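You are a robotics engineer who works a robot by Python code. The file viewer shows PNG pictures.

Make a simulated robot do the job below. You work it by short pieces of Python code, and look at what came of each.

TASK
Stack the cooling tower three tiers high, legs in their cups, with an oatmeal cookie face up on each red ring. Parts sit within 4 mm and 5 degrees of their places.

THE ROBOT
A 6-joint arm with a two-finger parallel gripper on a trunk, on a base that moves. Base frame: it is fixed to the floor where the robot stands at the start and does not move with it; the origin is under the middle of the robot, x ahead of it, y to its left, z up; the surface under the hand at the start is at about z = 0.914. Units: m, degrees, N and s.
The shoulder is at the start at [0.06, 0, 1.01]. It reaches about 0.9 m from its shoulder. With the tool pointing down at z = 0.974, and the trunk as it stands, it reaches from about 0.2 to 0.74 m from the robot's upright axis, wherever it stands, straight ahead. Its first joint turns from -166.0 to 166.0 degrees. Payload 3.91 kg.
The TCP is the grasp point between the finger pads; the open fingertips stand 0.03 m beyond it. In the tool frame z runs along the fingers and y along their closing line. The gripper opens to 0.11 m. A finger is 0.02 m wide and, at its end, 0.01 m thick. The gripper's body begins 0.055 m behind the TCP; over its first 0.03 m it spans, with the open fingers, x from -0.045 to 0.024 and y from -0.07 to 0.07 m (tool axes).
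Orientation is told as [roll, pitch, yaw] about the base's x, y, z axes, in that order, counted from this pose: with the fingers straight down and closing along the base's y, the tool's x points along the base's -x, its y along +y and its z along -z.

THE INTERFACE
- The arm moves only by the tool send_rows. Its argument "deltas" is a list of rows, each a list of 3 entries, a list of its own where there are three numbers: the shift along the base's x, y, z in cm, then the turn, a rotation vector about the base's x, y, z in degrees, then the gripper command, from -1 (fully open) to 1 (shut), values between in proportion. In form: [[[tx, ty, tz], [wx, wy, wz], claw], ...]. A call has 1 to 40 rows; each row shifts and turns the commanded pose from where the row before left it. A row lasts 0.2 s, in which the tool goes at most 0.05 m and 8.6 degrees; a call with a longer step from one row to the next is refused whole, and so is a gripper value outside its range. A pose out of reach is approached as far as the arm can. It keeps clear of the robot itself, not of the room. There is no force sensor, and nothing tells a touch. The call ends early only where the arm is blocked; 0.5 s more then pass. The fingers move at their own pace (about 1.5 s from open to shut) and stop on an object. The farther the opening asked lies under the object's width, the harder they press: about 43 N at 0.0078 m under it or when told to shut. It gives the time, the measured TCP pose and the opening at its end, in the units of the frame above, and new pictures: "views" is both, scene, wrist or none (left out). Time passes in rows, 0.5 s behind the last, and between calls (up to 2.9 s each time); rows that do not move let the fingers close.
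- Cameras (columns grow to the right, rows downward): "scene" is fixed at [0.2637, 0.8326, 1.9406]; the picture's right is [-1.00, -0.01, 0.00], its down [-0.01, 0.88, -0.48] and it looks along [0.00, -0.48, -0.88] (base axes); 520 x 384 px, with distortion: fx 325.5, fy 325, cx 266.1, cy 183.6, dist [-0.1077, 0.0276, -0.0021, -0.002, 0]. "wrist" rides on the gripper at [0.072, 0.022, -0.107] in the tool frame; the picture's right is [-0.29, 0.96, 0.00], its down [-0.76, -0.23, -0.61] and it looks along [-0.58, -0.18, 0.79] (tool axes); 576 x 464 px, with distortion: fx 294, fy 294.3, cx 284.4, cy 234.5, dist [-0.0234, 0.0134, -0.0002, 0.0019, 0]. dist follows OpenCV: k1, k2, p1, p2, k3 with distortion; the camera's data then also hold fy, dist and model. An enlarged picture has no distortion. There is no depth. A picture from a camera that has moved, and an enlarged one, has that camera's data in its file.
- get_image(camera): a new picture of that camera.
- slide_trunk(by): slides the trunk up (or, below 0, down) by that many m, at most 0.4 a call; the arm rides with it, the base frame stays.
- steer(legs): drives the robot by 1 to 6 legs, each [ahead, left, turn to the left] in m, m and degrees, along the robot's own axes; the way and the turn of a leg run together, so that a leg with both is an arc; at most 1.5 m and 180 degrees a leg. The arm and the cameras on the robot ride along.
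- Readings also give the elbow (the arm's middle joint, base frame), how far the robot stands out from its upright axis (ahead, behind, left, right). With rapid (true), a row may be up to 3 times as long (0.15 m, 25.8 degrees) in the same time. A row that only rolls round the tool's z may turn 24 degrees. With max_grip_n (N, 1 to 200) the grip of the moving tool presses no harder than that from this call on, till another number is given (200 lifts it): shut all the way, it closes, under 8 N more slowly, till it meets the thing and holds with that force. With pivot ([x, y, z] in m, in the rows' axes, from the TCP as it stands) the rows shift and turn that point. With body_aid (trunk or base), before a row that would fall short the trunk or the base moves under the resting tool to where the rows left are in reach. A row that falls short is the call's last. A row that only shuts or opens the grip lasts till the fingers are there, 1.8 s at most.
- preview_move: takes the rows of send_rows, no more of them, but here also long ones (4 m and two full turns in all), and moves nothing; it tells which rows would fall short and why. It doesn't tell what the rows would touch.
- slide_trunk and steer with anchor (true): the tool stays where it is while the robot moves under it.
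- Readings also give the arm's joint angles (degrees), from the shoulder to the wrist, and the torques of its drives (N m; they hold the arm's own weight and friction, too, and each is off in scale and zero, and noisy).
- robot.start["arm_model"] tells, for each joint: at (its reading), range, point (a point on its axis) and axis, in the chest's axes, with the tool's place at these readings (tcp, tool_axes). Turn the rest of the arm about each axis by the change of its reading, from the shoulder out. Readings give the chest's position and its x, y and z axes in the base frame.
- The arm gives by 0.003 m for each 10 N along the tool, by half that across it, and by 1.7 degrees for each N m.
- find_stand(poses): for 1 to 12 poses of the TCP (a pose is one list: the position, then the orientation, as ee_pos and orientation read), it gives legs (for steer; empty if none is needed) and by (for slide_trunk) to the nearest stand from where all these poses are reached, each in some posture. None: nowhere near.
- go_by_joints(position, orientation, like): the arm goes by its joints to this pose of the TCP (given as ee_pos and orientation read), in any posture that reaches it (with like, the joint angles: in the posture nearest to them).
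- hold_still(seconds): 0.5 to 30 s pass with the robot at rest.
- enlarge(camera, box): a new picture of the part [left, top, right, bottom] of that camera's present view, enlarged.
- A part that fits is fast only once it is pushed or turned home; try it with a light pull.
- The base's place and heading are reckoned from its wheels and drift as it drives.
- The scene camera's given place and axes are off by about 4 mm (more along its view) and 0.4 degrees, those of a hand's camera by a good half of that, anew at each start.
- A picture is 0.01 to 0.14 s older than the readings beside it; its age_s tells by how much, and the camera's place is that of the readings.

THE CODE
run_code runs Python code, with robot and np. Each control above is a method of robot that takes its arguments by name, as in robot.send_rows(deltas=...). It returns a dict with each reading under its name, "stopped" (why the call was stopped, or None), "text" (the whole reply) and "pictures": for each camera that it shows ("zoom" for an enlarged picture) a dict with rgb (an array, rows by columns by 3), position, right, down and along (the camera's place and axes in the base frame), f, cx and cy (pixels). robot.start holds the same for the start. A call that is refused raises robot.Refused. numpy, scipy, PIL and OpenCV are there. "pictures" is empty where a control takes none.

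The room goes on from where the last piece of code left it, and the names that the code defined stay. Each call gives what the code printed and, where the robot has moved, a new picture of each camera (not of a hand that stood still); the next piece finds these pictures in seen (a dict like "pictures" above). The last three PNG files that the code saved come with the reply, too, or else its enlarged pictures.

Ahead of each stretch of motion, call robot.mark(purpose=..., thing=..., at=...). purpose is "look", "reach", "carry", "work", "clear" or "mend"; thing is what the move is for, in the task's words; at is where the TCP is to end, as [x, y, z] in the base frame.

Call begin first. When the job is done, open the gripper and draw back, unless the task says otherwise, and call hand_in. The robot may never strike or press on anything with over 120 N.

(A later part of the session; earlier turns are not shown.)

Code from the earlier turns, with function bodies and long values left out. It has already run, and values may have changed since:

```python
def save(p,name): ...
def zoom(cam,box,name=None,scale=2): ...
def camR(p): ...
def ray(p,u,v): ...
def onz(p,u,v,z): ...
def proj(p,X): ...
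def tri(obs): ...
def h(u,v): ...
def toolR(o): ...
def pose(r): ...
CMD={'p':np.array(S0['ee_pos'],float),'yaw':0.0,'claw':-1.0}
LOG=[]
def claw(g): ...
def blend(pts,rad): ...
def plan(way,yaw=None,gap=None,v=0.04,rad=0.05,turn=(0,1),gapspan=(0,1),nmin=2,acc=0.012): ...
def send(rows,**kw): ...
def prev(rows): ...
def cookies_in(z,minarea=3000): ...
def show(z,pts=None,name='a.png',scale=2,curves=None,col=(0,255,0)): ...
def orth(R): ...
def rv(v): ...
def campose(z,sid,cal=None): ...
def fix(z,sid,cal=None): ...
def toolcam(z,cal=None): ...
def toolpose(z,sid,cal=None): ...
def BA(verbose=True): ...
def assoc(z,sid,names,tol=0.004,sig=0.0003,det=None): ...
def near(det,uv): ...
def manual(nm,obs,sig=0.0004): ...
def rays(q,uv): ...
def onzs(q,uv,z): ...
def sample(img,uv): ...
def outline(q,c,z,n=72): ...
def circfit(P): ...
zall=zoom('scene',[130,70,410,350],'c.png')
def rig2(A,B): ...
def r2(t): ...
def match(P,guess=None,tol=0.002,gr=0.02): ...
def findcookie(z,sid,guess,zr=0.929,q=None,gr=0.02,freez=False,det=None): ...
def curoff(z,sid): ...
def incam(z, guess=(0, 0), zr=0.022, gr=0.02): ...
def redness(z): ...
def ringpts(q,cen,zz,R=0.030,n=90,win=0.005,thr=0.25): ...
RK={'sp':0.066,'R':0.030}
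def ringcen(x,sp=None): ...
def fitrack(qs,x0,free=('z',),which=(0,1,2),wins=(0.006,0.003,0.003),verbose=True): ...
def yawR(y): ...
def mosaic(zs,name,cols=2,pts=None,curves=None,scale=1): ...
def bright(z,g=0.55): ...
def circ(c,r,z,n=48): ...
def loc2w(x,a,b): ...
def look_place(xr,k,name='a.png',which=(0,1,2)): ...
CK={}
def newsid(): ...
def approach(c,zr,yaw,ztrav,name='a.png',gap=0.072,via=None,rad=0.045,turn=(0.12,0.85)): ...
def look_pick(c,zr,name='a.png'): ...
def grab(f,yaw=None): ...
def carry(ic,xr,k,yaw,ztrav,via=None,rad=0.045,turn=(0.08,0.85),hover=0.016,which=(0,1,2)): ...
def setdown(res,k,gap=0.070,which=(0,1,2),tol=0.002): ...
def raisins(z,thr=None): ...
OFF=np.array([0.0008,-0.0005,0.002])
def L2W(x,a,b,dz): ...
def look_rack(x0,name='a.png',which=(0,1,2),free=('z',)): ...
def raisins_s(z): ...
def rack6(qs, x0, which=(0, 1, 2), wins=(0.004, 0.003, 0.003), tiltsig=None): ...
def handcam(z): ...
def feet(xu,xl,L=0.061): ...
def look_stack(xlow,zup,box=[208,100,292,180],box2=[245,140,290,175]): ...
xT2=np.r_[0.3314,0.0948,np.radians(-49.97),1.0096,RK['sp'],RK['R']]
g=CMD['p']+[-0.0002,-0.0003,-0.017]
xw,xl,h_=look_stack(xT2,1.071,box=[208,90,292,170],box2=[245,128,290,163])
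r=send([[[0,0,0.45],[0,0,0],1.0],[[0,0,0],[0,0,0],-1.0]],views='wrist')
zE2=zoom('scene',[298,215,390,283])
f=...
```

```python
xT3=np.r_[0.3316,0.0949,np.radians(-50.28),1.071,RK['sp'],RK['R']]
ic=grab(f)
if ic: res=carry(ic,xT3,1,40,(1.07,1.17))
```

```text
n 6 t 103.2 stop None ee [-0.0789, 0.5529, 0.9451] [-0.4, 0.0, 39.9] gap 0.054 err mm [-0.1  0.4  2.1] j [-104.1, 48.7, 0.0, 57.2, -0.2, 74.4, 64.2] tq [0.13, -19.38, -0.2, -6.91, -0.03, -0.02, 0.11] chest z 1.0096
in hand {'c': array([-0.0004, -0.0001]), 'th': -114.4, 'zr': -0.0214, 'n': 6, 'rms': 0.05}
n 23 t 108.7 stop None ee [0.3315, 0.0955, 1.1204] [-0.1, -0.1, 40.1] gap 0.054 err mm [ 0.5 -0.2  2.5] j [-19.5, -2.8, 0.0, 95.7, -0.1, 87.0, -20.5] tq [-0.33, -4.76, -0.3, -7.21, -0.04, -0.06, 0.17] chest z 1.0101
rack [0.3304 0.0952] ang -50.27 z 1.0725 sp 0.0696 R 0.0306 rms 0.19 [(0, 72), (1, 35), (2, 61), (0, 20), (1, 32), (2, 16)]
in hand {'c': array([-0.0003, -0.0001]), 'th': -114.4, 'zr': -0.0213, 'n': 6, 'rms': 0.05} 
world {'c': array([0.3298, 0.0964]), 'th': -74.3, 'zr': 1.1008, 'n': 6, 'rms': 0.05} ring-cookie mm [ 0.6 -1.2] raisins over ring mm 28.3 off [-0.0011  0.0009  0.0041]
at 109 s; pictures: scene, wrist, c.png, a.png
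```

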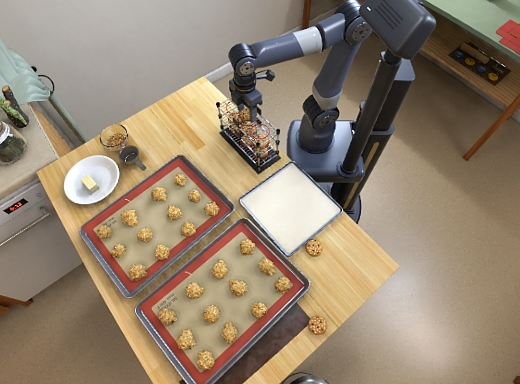

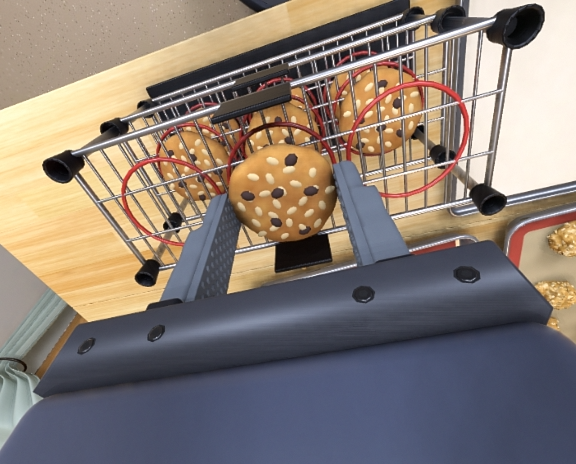

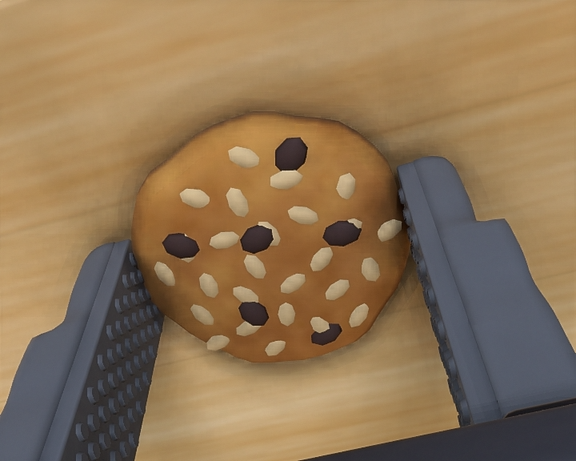

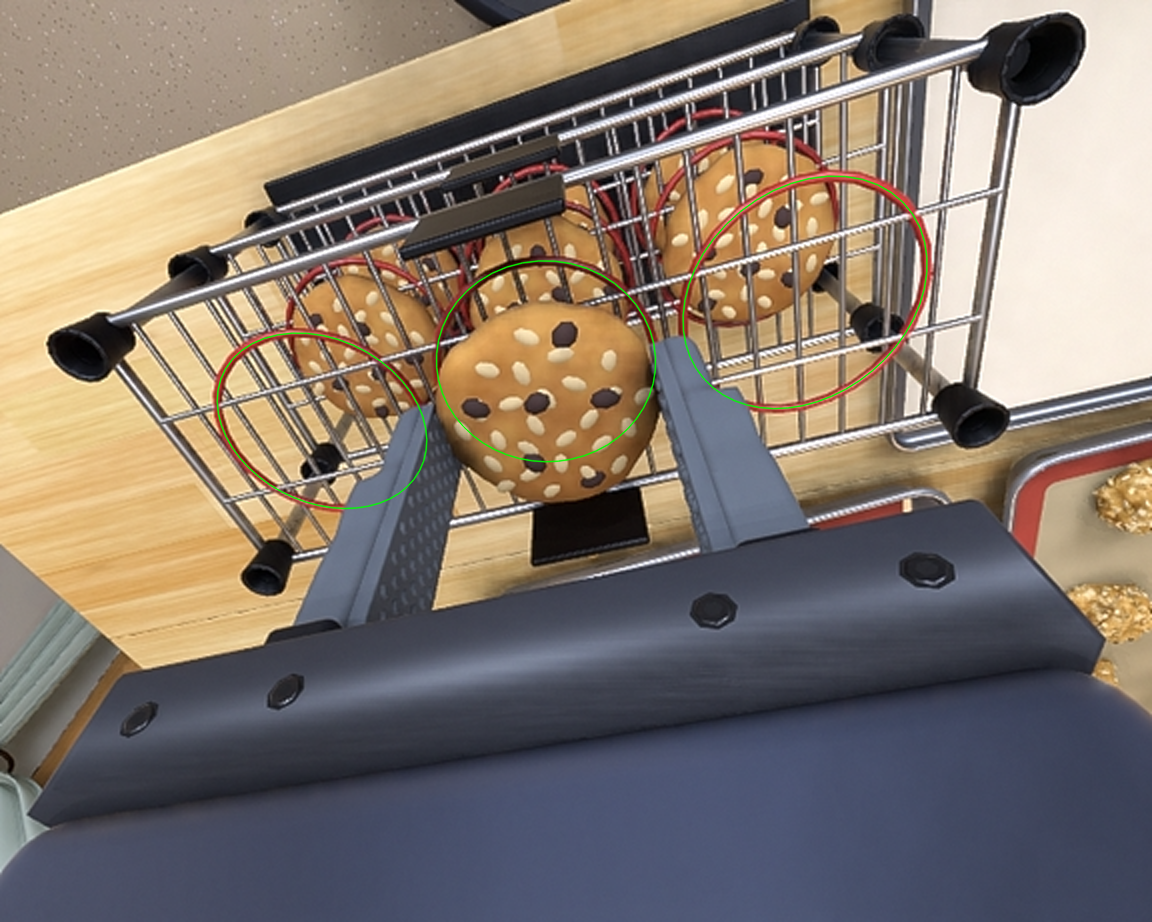

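```python
if setdown(res,1,gap=0.070):
    f=approach(CK['c7']['c']+[0.001,0.002],0.9245,-50,(1.17,1.04),turn=(0.2,0.9),gap=0.070)
    zr7=zoom('wrist',[150,110,430,290],'c.png')
```

```text
n 4 t 109.9 stop None ee [0.333, 0.0948, 1.1041] [0.0, 0.0, 40.1] gap 0.054 err mm [1.4 0.2 3. ] j [-19.1, -2.1, 0.0, 97.9, -0.1, 84.1, -21.0] tq [0.38, -5.1, -0.14, -7.16, -0.05, -0.05, 0.08] chest z 1.0101
rack [0.3305 0.0939] ang -50.29 z 1.0705 sp 0.0696 R 0.0306 rms 0.21 [(0, 80), (1, 31), (2, 58), (0, 21), (1, 31), (2, 10)]
in hand {'c': array([-0.0003, -0.0001]), 'th': -114.3, 'zr': -0.0212, 'n': 6, 'rms': 0.04} 
world {'c': array([0.3322, 0.0936]), 'th': -74.3, 'zr': 1.0826, 'n': 6, 'rms': 0.05} ring-cookie mm [-1.7  0.3] raisins over ring mm 12.1 off [ 0.0008 -0.0007  0.0027]
n 1 t 110.5 stop None ee [0.3331, 0.0944, 1.1039] [-0.1, 0.0, 40.1] gap 0.07 err mm [ 1.5 -0.2  2.8] j [-19.0, -2.1, 0.0, 97.9, -0.1, 84.1, -21.0] tq [0.18, -4.5, -0.14, -7.26, 0.01, 0.03, 0.13] chest z 1.0101
rack [0.3305 0.0938] ang -50.29 z 1.0705 sp 0.0696 R 0.0306 rms 0.26 [(0, 63), (1, 46), (2, 53), (0, 11), (1, 46), (2, 11)]
in hand {'c': array([-0.0002,  0.0003]), 'th': -114.2, 'zr': -0.0214, 'n': 6, 'rms': 0.04} 
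world {'c': array([0.3321, 0.0935]), 'th': -74.2, 'zr': 1.0822, 'n': 6, 'rms': 0.05} ring-cookie mm [-1.6  0.3] raisins over ring mm 11.7 off [ 0.0008 -0.0012  0.0024]
n 19 t 114.8 stop None ee [0.1106, 0.505, 0.9658] [0.1, -0.2, -49.9] gap 0.07 err mm [ 2.   0.2 -0.9] j [-84.3, 38.0, 0.0, 72.0, -0.2, 70.0, 134.3] tq [0.17, -16.24, -0.33, -6.55, 0.0, -0.13, 0.09] chest z 1.0105
cookie {'c': array([0.1103, 0.5046]), 'th': -10.7, 'zr': 0.9254, 'n': 6, 'rms': 0.05} tcp [0.1115 0.5056 0.9685] off [0.0029 0.0008 0.0018]
delta mm [ -1.17    -1.0381 -20.9015]
at 115 s; pictures: scene, wrist, b.png, a.png, c.png
```

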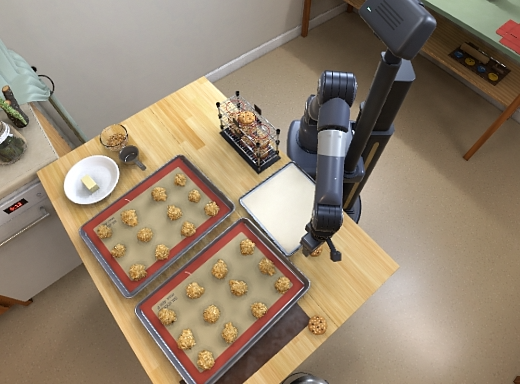

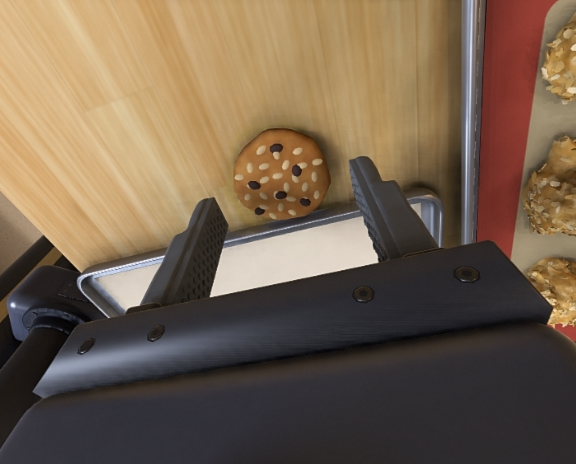

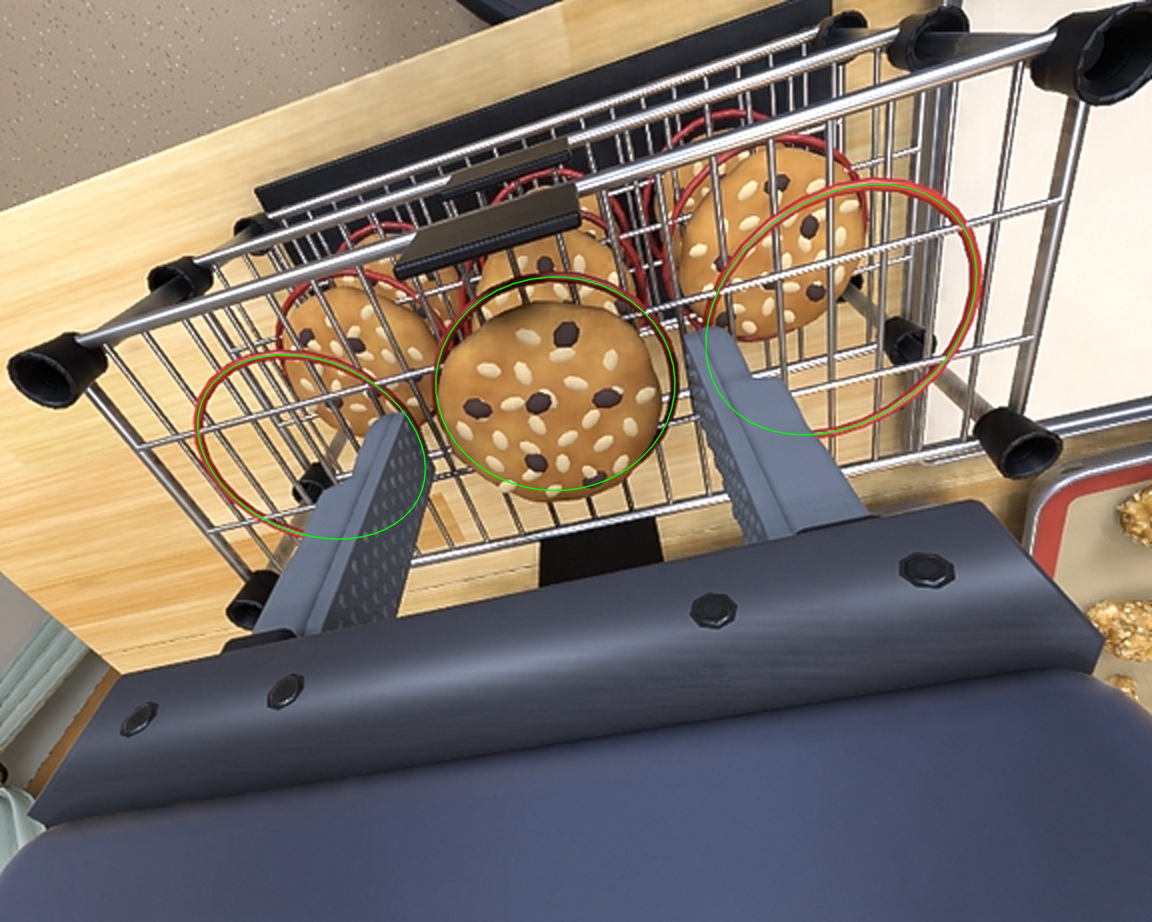

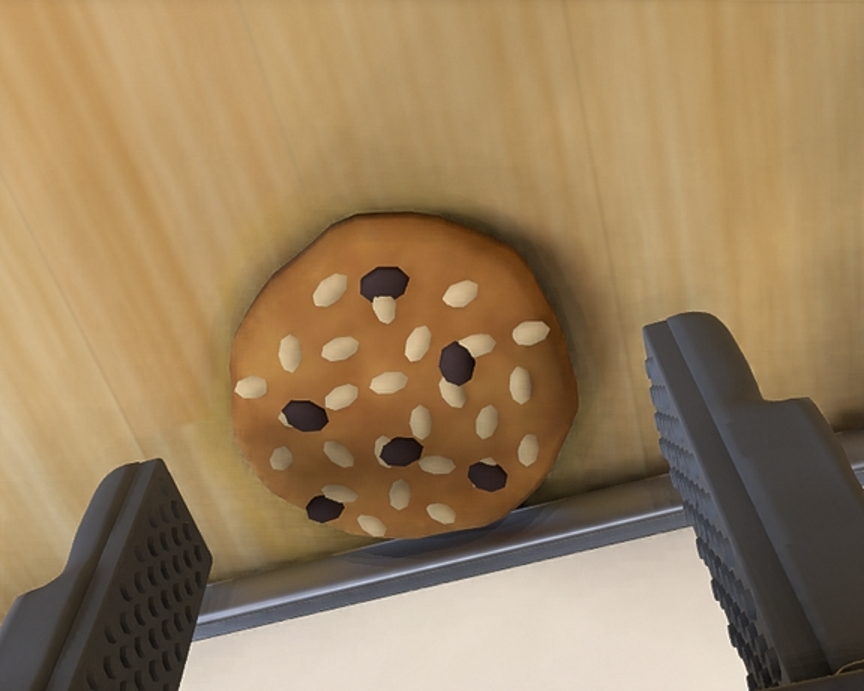

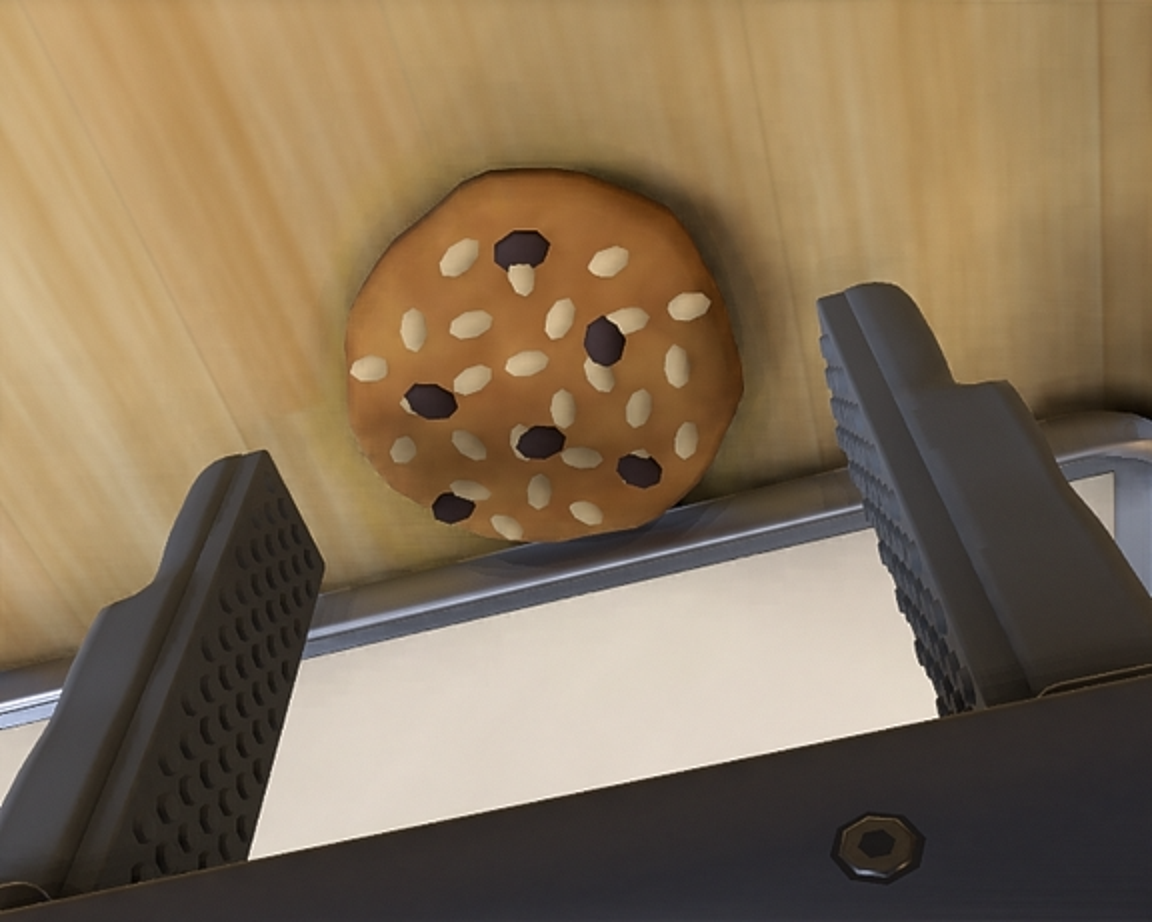

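```python
def carry(ic,xr,k,yaw,ztrav,via=None,rad=0.045,turn=(0.08,0.85),hover=0.016,which=(0,1,2),slant=(0,0)):
    p=CMD['p'].copy(); cen=ringcen(xr)[k]; zt=xr[3]+0.0115-ic['zr']
    tg=np.r_[cen-yawR(yaw)@ic['c'],zt+hover]-OFF
    robot.mark(purpose='carry',thing='oatmeal cookie',at=[float(cen[0]),float(cen[1]),float(zt)])
    rows=plan([[p[0]+slant[0],p[1]+slant[1],ztrav[0]]]+(via or [])+[[tg[0],tg[1],ztrav[1]],tg],yaw=yaw,rad=rad,turn=turn)
    pv=robot.preview_move(deltas=rows)
    if 'every row is in reach' not in pv['text']: print(pv['text']); return None
    r=send(rows,views='wrist')
    return look_place(xr,k,which=which)
xT3=np.r_[0.3312,0.0946,np.radians(-50.28),1.0712,RK['sp'],RK['R']]
f['d'][2]-=0.0005
ic=grab(f)
if ic: res=carry(ic,xT3,2,-45,(1.08,1.175),slant=(-0.010,0.012))
```

```text
n 6 t 117.1 stop None ee [0.1069, 0.5046, 0.9464] [0.3, 0.1, -49.9] gap 0.0542 err mm [-0.5  0.8  1.1] j [-84.6, 39.1, 0.0, 73.9, -0.2, 66.7, 134.6] tq [0.43, -15.66, -0.29, -6.15, 0.05, -0.07, 0.1] chest z 1.0106
in hand {'c': array([ 0.0005, -0.0003]), 'th': 39.6, 'zr': -0.0233, 'n': 6, 'rms': 0.08}
n 21 t 121.7 stop None ee [0.378, 0.0412, 1.122] [-0.1, -0.1, -45.2] gap 0.0541 err mm [ 3.3 -1.   2. ] j [-7.4, 2.4, 0.0, 90.6, -0.1, 87.1, 52.6] tq [-0.35, -6.8, -0.24, -7.55, -0.05, -0.07, 0.17] chest z 1.0104
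rack [0.331  0.0946] ang -50.33 z 1.0729 sp 0.0696 R 0.0306 rms 0.25 [(1, 51), (2, 41), (2, 37)]
in hand {'c': array([ 0.0005, -0.0003]), 'th': 39.5, 'zr': -0.0235, 'n': 6, 'rms': 0.06} 
world {'c': array([0.3769, 0.0414]), 'th': -5.6, 'zr': 1.1005, 'n': 6, 'rms': 0.06} ring-cookie mm [-1.5 -0.4] raisins over ring mm 27.6 off [ 0.0021 -0.0001  0.0038]
at 122 s; pictures: scene, wrist, c.png, a.png
```

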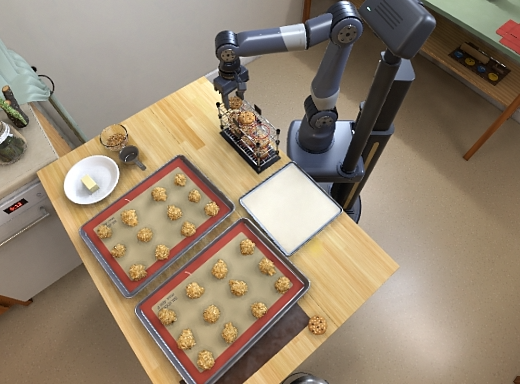

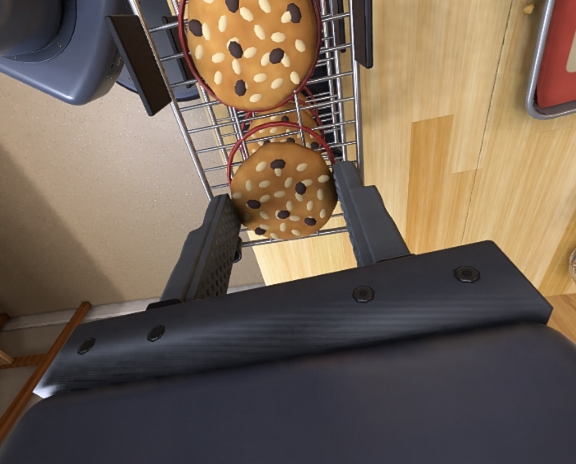

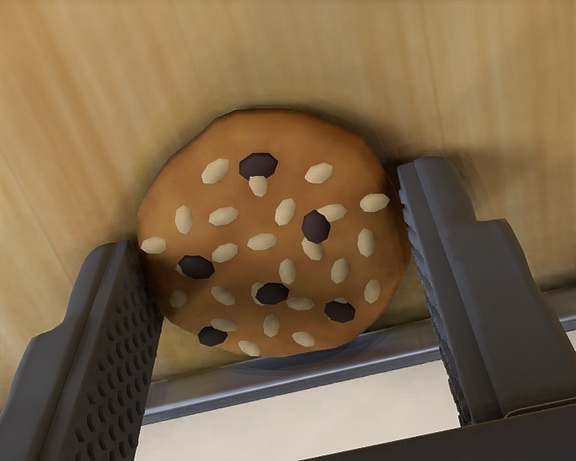

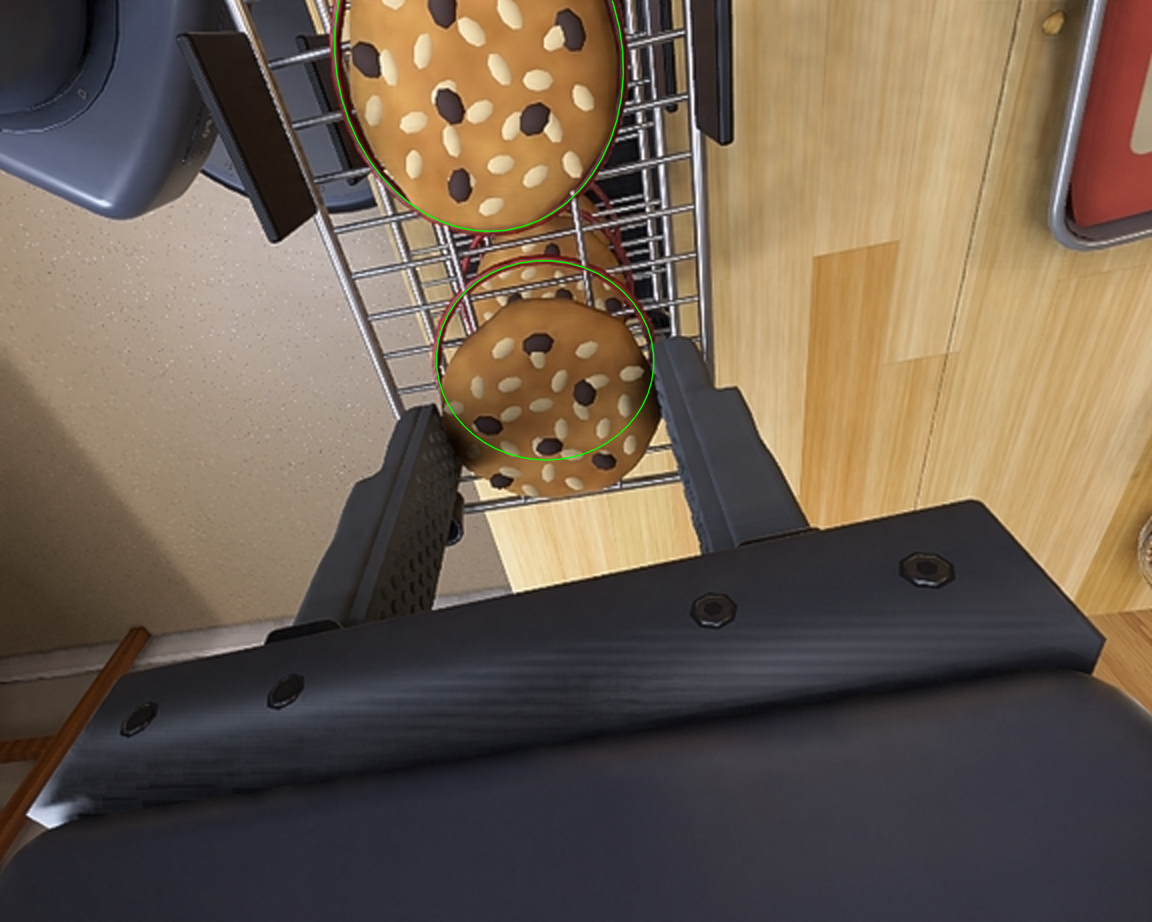

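```python
ok=setdown(res,2,gap=0.070)
qall=fix(zall,'s')
for uv in [(343,24),(867,532),(700,680)]: print(onzs(qall,[h(*uv)],0.9145))
a=onzs(qall,[h(343,24)],0.9145)[0,:2]; b=onzs(qall,[h(867,532)],0.9145)[0,:2]; u=(b-a)/np.linalg.norm(b-a); print(u,np.degrees(np.arctan2(u[1],u[0])),a@[u[1],-u[0]])
zF2=zoom('scene',[278,295,358,355]); CK['c9']=findcookie(zF2,'s',[0.111,0.74],zr=0.9245,det=raisins_s(zF2)); print(CK['c9'])
zz=zoom('scene',[290,130,480,340],'a.png')
print(LOG[-1][2]['text'])
```

```text
n 4 t 122.8 stop None ee [0.3743, 0.0415, 1.1054] [0.0, -0.2, -45.2] gap 0.0541 err mm [ 1.1 -0.3  1.5] j [-7.4, 2.6, 0.0, 93.2, -0.1, 84.3, 52.6] tq [0.39, -6.3, -0.37, -7.44, 0.04, -0.03, 0.05] chest z 1.0104
rack [0.3312 0.0955] ang -50.27 z 1.0730 sp 0.0696 R 0.0306 rms 0.30 [(1, 48), (2, 35), (2, 37)]
in hand {'c': array([ 0.0005, -0.0003]), 'th': 39.5, 'zr': -0.0234, 'n': 6, 'rms': 0.07} 
world {'c': array([0.3756, 0.0418]), 'th': -5.6, 'zr': 1.0845, 'n': 6, 'rms': 0.06} ring-cookie mm [0.1 0.2] raisins over ring mm 11.5 off [0.0023 0.0006 0.0039]
n 1 t 123.5 stop None ee [0.3747, 0.041, 1.1068] [-0.1, -0.2, -45.2] gap 0.0704 err mm [ 1.5 -0.8  2.9] j [-7.4, 2.5, 0.0, 93.2, -0.1, 84.4, 52.6] tq [0.45, -5.84, -0.15, -7.03, 0.03, -0.04, 0.06] chest z 1.0104
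rack [0.3313 0.0947] ang -50.39 z 1.0730 sp 0.0696 R 0.0306 rms 0.27 [(1, 46), (2, 51), (2, 56)]
in hand {'c': array([ 0.0006, -0.    ]), 'th': 39.8, 'zr': -0.025, 'n': 6, 'rms': 0.05} 
world {'c': array([0.3753, 0.0411]), 'th': -5.4, 'zr': 1.0834, 'n': 6, 'rms': 0.05} ring-cookie mm [0.4 0. ] raisins over ring mm 10.4 off [ 0.0017 -0.0002  0.0045]
[[ 0.5438 -0.2811  0.9145]]
[[-0.166   0.5649  0.9145]]
[[0.0504 0.729  0.9145]]
[-0.6428  0.7661] 129.99719738544277 0.2358717701327114
{'c': array([0.1108, 0.7394]), 'th': 138.5, 'zr': 0.9245, 'n': 6, 'rms': 0.06}
t: 123.5
ee_pos: [0.3747, 0.041, 1.1068]
orientation: [-0.1, -0.2, -45.2]
finger_gap: 0.0704
joint angles: [-7.4, 2.5, 0.0, 93.2, -0.1, 84.4, 52.6]
joint torques: [0.45, -5.84, -0.15, -7.03, 0.03, -0.04, 0.06]
elbow: [0.0466, -0.0005, 1.3736]
joints allow a turn about the tool's z of: [120.0, -220.0]
trunk travel left (down, up): [-0.45, 0.14]
robot x, y, heading: [-0.0009, -0.0002, 0.2]
stands out: [0.431, 0.296, 0.296, 0.296]
chest position: [0.0003, 0.0013, 1.0104]
chest axes: [[1.0, 0.0, -0.0002], [0.0, 1.0, -0.0005], [0.0002, 0.0005, 1.0]]
at 124 s; pictures: scene, wrist, b.png, a.png
```

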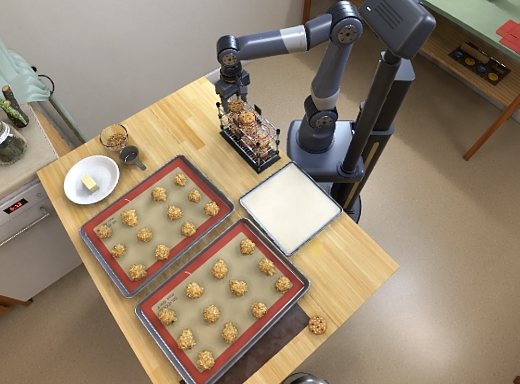

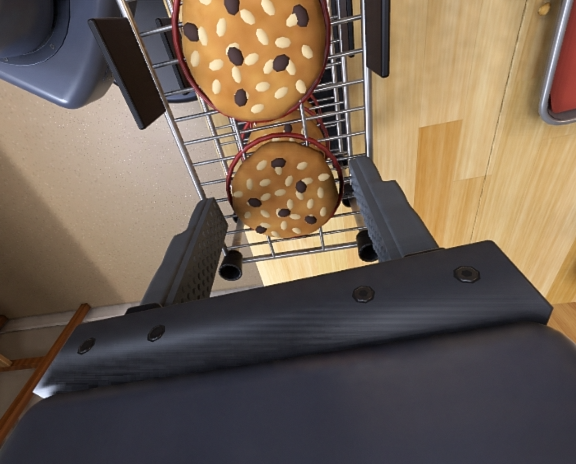

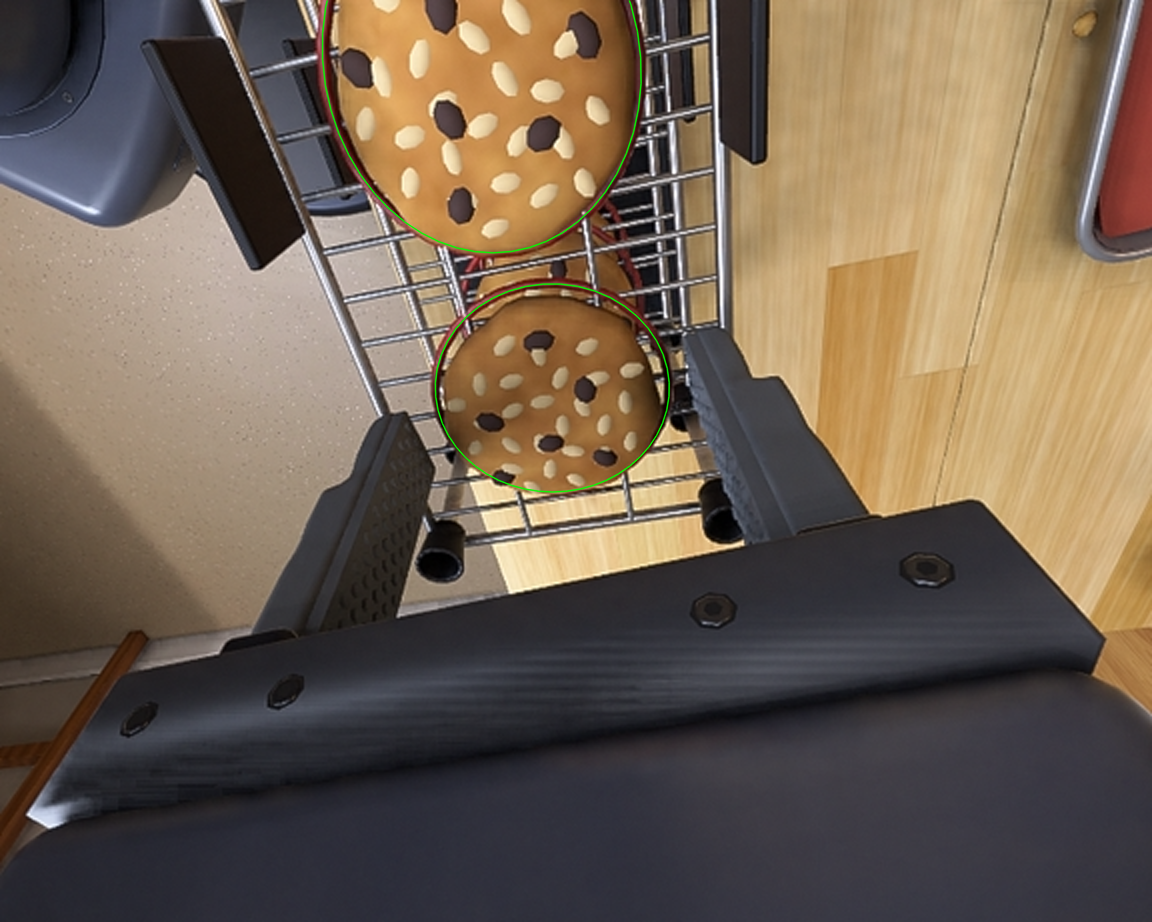

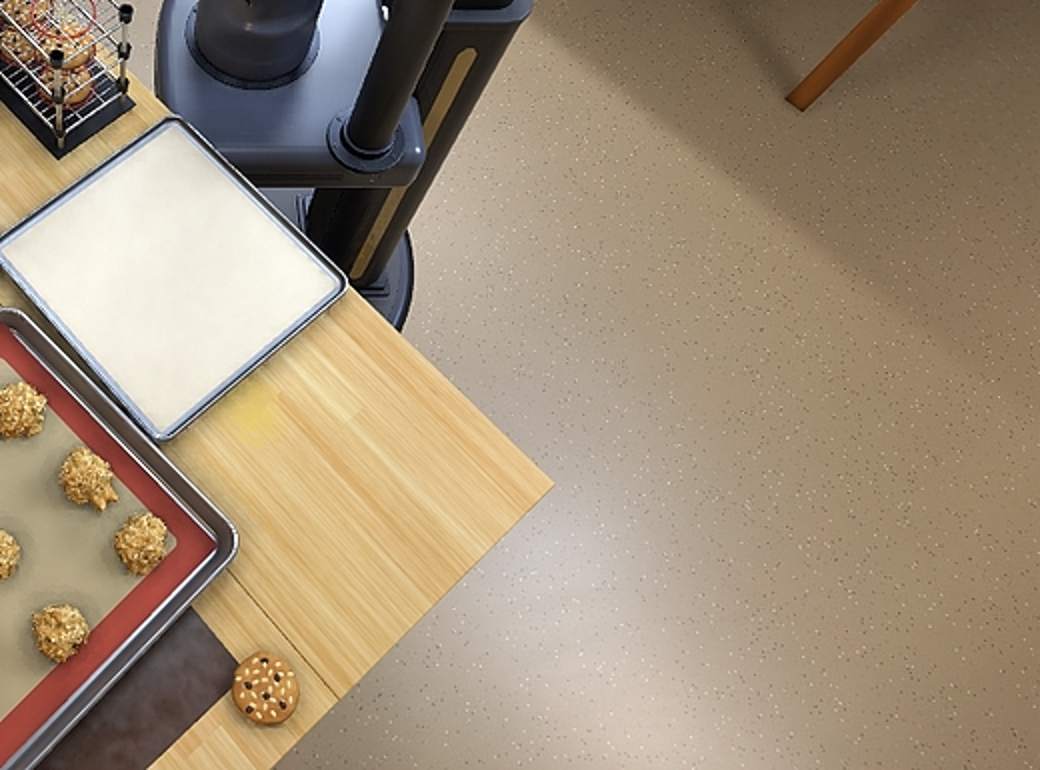

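```python
drive=0.18*u+0.006*np.array([-u[1],u[0]]); print(drive)
p=CMD['p'].copy(); c9=CK['c9']['c']+[0.001,0.003]
pre=np.r_[c9-drive,1.02]-OFF
rows=plan([[p[0],p[1],1.178],[0.32,0.25,1.162],pre],yaw=-20,gap=0.072,rad=0.045,turn=(0.25,0.95),gapspan=(0.3,1))
pv=robot.preview_move(deltas=rows+[[[0,0,-7.5],[0,0,0],rows[-1][2]]]); print(pv['text'])
if ok and 'every row is in reach' in pv['text']:
    robot.mark(purpose='reach',thing='oatmeal cookie',at=[float(c9[0]),float(c9[1]),0.947])
    r=send(rows,views='none')
    if not r['stopped']:
        before=np.array(r['robot x, y, heading'])
        r=robot.steer(legs=[[float(drive[0]),float(drive[1]),0.0]]); print(r['text'])
        after=np.array(r['robot x, y, heading']); print(after-before)
```

```text
[-0.1203  0.134 ]
every row is in reach
n 20 t 128.6 stop None ee [0.231, 0.6081, 1.0203] [-0.2, -0.1, -20.2] gap 0.0714 err mm [-0.3 -0.8  2.3] j [-74.3, 57.8, 0.0, 27.6, -0.2, 94.6, 94.5] tq [0.32, -21.39, -0.45, -7.19, 0.0, -0.12, 0.08] chest z 1.0095
t: 130.4
ee_pos: [0.1075, 0.7407, 1.0192]
orientation: [-0.1, 0.0, -20.2]
finger_gap: 0.0714
joint angles: [-74.2, 58.0, 0.0, 27.3, 0.0, 94.7, 94.4]
joint torques: [-0.2, -20.8, -0.16, -7.69, -0.03, 0.02, 0.1]
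elbow: [0.0131, 0.4148, 1.2283]
trunk travel left (down, up): [-0.45, 0.14]
robot x, y, heading: [-0.125, 0.1334, -0.1]
stands out: [0.296, 0.296, 0.678, 0.296]
chest position: [-0.1245, 0.1348, 1.0091]
chest axes: [[1.0, 0.0009, -0.0001], [-0.0009, 1.0, -0.002], [0.0001, 0.002, 1.0]]
[-0.1241  0.1336 -0.3   ]
at 130 s; pictures: scene, wrist
```

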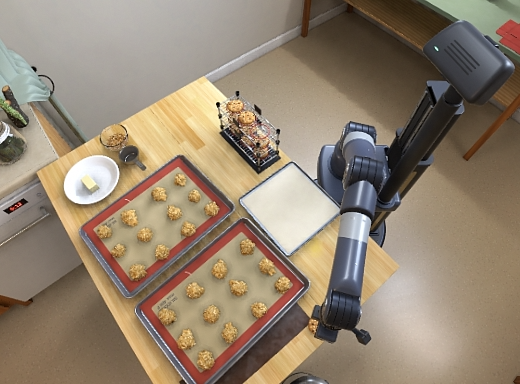

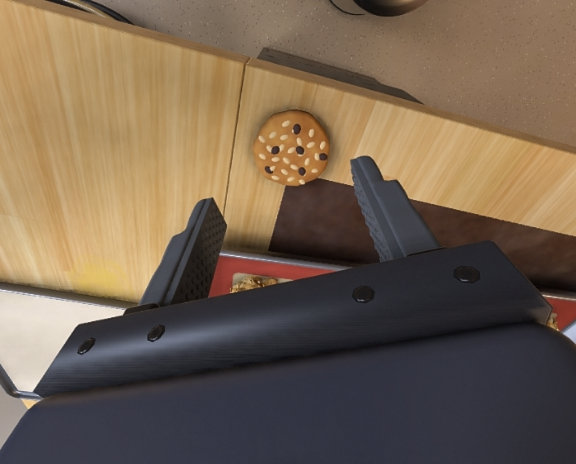

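```python
CMD['p']=np.array(r['ee_pos'])-np.array([0.0,-0.0008,0.002])
f=look_pick(c9,0.925,name='b.png')
print('drift estimate',f['c']-c9)
g=CMD['p']+f['d']+[0,0,0.021]
r=send(plan([g]),views='wrist')
f=look_pick(f['c'],f['zr'])
```

```text
cookie {'c': array([0.1131, 0.7431]), 'th': 138.5, 'zr': 0.9254, 'n': 6, 'rms': 0.03} tcp [0.107  0.7419 1.0209] off [-0.0005  0.0004  0.0037]
delta mm [  6.0654   1.1512 -73.3172]
drift estimate [0.0013 0.0007]
n 4 t 131.7 stop None ee [0.1142, 0.7414, 0.9674] [-0.1, 0.0, -20.2] gap 0.0714 err mm [ 0.6 -1.3  2.5] j [-73.6, 59.7, 0.0, 33.0, 0.0, 87.3, 93.8] tq [0.2, -21.65, -0.36, -7.18, -0.02, -0.11, 0.12] chest z 1.0091
cookie {'c': array([0.1126, 0.7441]), 'th': 138.5, 'zr': 0.9251, 'n': 6, 'rms': 0.04} tcp [0.1142 0.7439 0.9681] off [0.0006 0.0012 0.0032]
delta mm [ -1.5561   0.2294 -20.79  ]
at 132 s; pictures: scene, wrist, b.png, a.png
```

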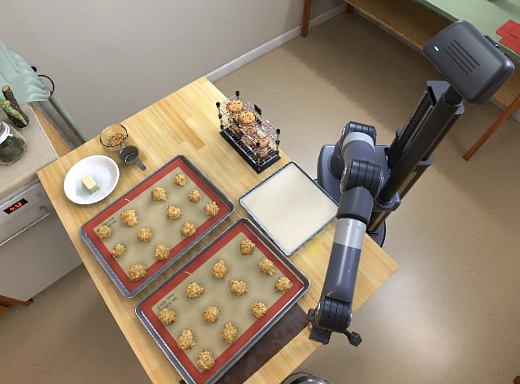

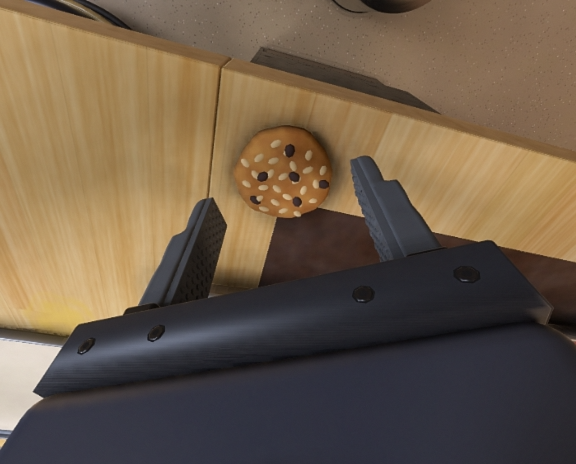

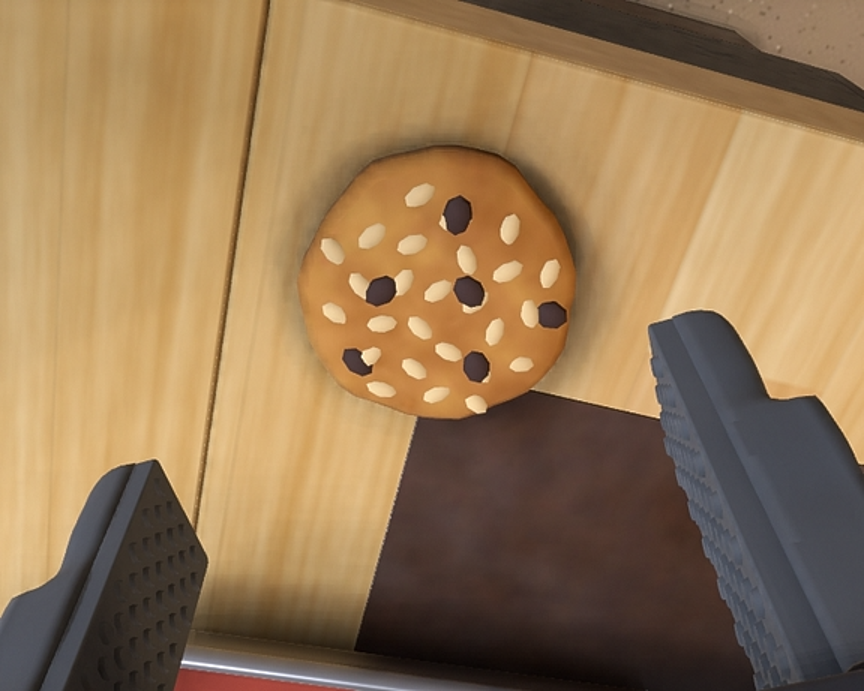

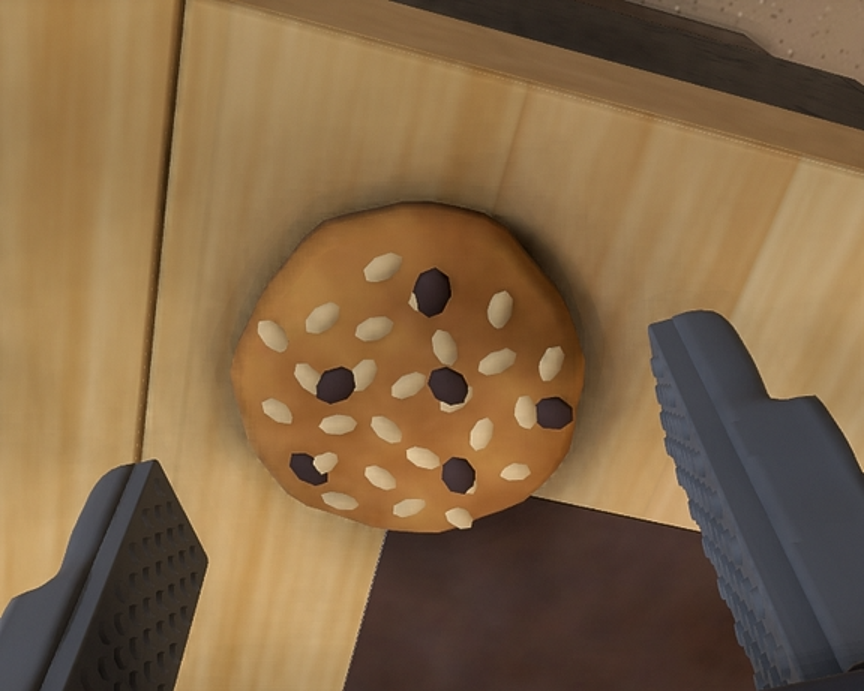

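```python
ic=grab(f)
if ic: res=carry(ic,xT3,0,-45,(1.03,1.175),slant=(0.002,-0.008),hover=0.02)
```

```text
n 6 t 134.2 stop None ee [0.1121, 0.7421, 0.9465] [-0.2, 0.0, -20.1] gap 0.0554 err mm [ 0.1 -0.8  2.4] j [-73.7, 60.3, 0.0, 35.5, 0.0, 84.2, 94.0] tq [0.04, -21.6, -0.24, -7.36, -0.06, -0.04, 0.15] chest z 1.0091
in hand {'c': array([-0.0005, -0.0003]), 'th': 158.7, 'zr': -0.0217, 'n': 6, 'rms': 0.04}
n 22 t 139.7 stop None ee [0.2858, 0.148, 1.1242] [-0.2, 0.1, -45.0] gap 0.0554 err mm [-0.7 -0.5  1.8] j [-2.4, 7.4, 0.0, 85.4, 0.0, 87.5, 47.4] tq [-0.06, -7.47, -0.18, -7.33, 0.0, -0.05, 0.13] chest z 1.0101
rack [0.3308 0.0958] ang -50.35 z 1.0717 sp 0.0696 R 0.0306 rms 0.20 [(0, 41), (1, 36), (0, 39), (1, 38)]
in hand {'c': array([-0.0005, -0.0002]), 'th': 158.7, 'zr': -0.0215, 'n': 6, 'rms': 0.08} 
world {'c': array([0.287 , 0.1493]), 'th': 113.9, 'zr': 1.1026, 'n': 6, 'rms': 0.08} ring-cookie mm [-0.6  0.1] raisins over ring mm 30.9 off [0.001  0.0007 0.0017]
at 140 s; pictures: scene, wrist, c.png, a.png
```

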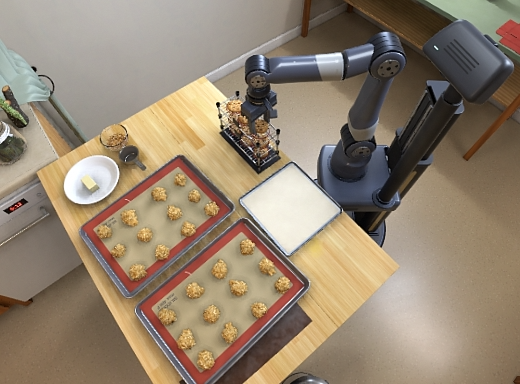

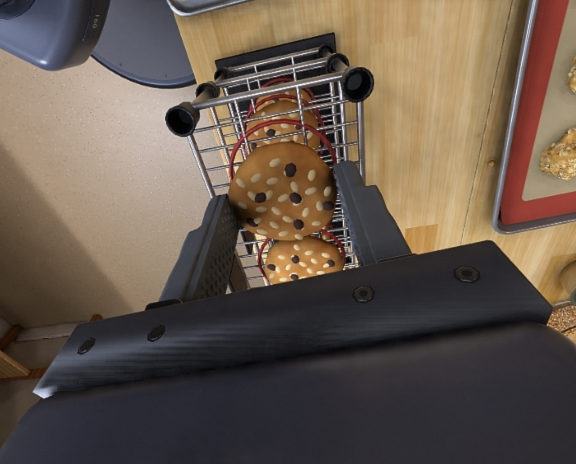

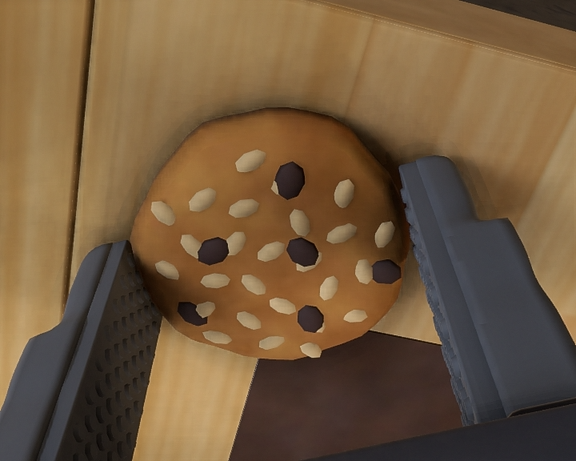

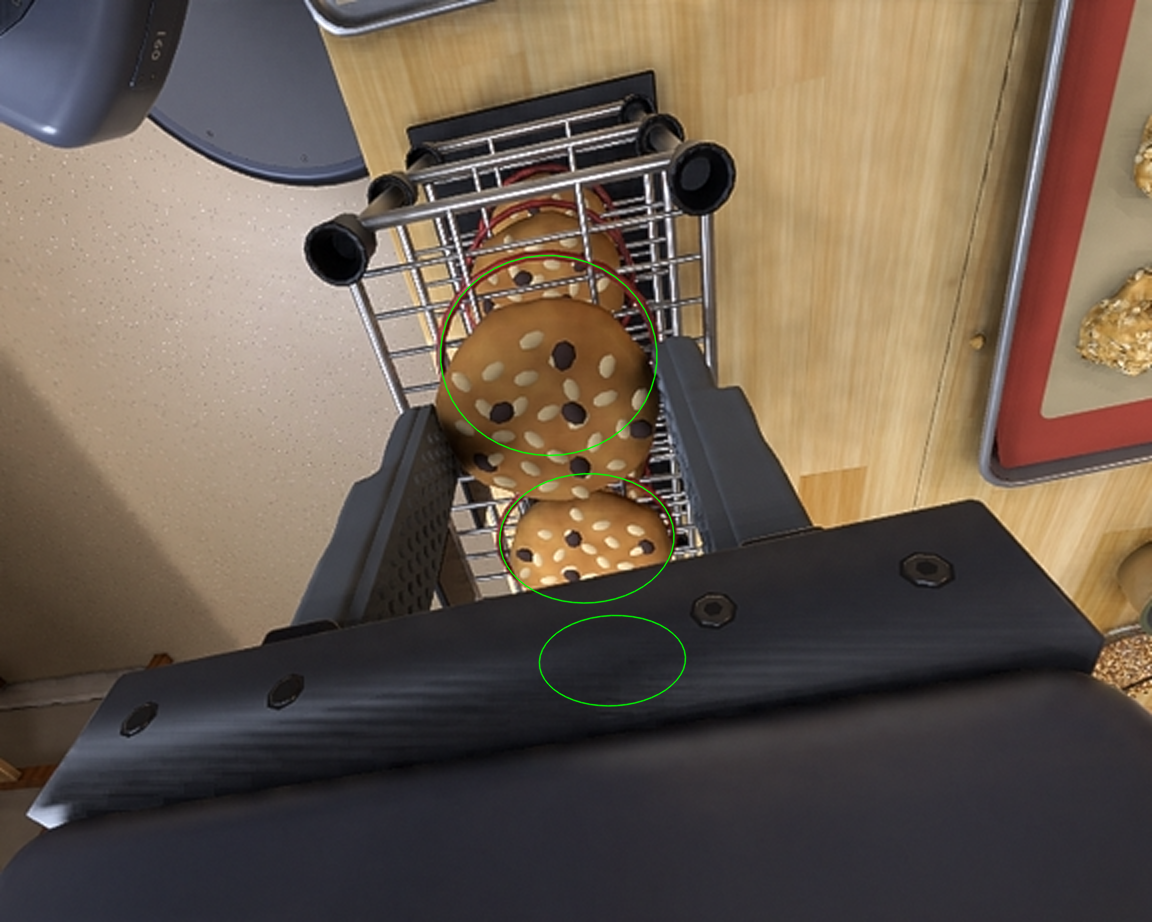

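```python
if setdown(res,0,gap=0.070):
    p=CMD['p'].copy(); end=[0.20,0.26,1.21]
    robot.mark(purpose='clear',thing='cooling tower',at=end)
    r=send(plan([[p[0],p[1],1.185],end],gap=0.11,rad=0.04,gapspan=(0.25,1)),views='both')
    zf=zoom('scene',[205,88,295,178],'a.png'); zf2=zoom('scene',[215,92,283,148],'c.png')
```

```text
n 4 t 140.8 stop None ee [0.2882, 0.1463, 1.1051] [-0.2, 0.1, -45.0] gap 0.0554 err mm [ 2.3 -2.3  2.1] j [-2.3, 8.1, 0.0, 87.8, 0.0, 84.4, 47.3] tq [0.11, -7.61, -0.43, -7.23, -0.02, -0.06, 0.08] chest z 1.0101
rack [0.329  0.0941] ang -50.43 z 1.0720 sp 0.0696 R 0.0306 rms 0.20 [(0, 36), (1, 42), (0, 37), (1, 40)]
in hand {'c': array([-0.0005, -0.0002]), 'th': 158.8, 'zr': -0.0214, 'n': 5, 'rms': 0.1} 
world {'c': array([0.2866, 0.1472]), 'th': 113.8, 'zr': 1.0852, 'n': 5, 'rms': 0.09} ring-cookie mm [-2.   0.5] raisins over ring mm 13.2 off [ 0.0012 -0.0015  0.0037]
NOT RELEASED
at 141 s; pictures: scene, wrist, b.png
```

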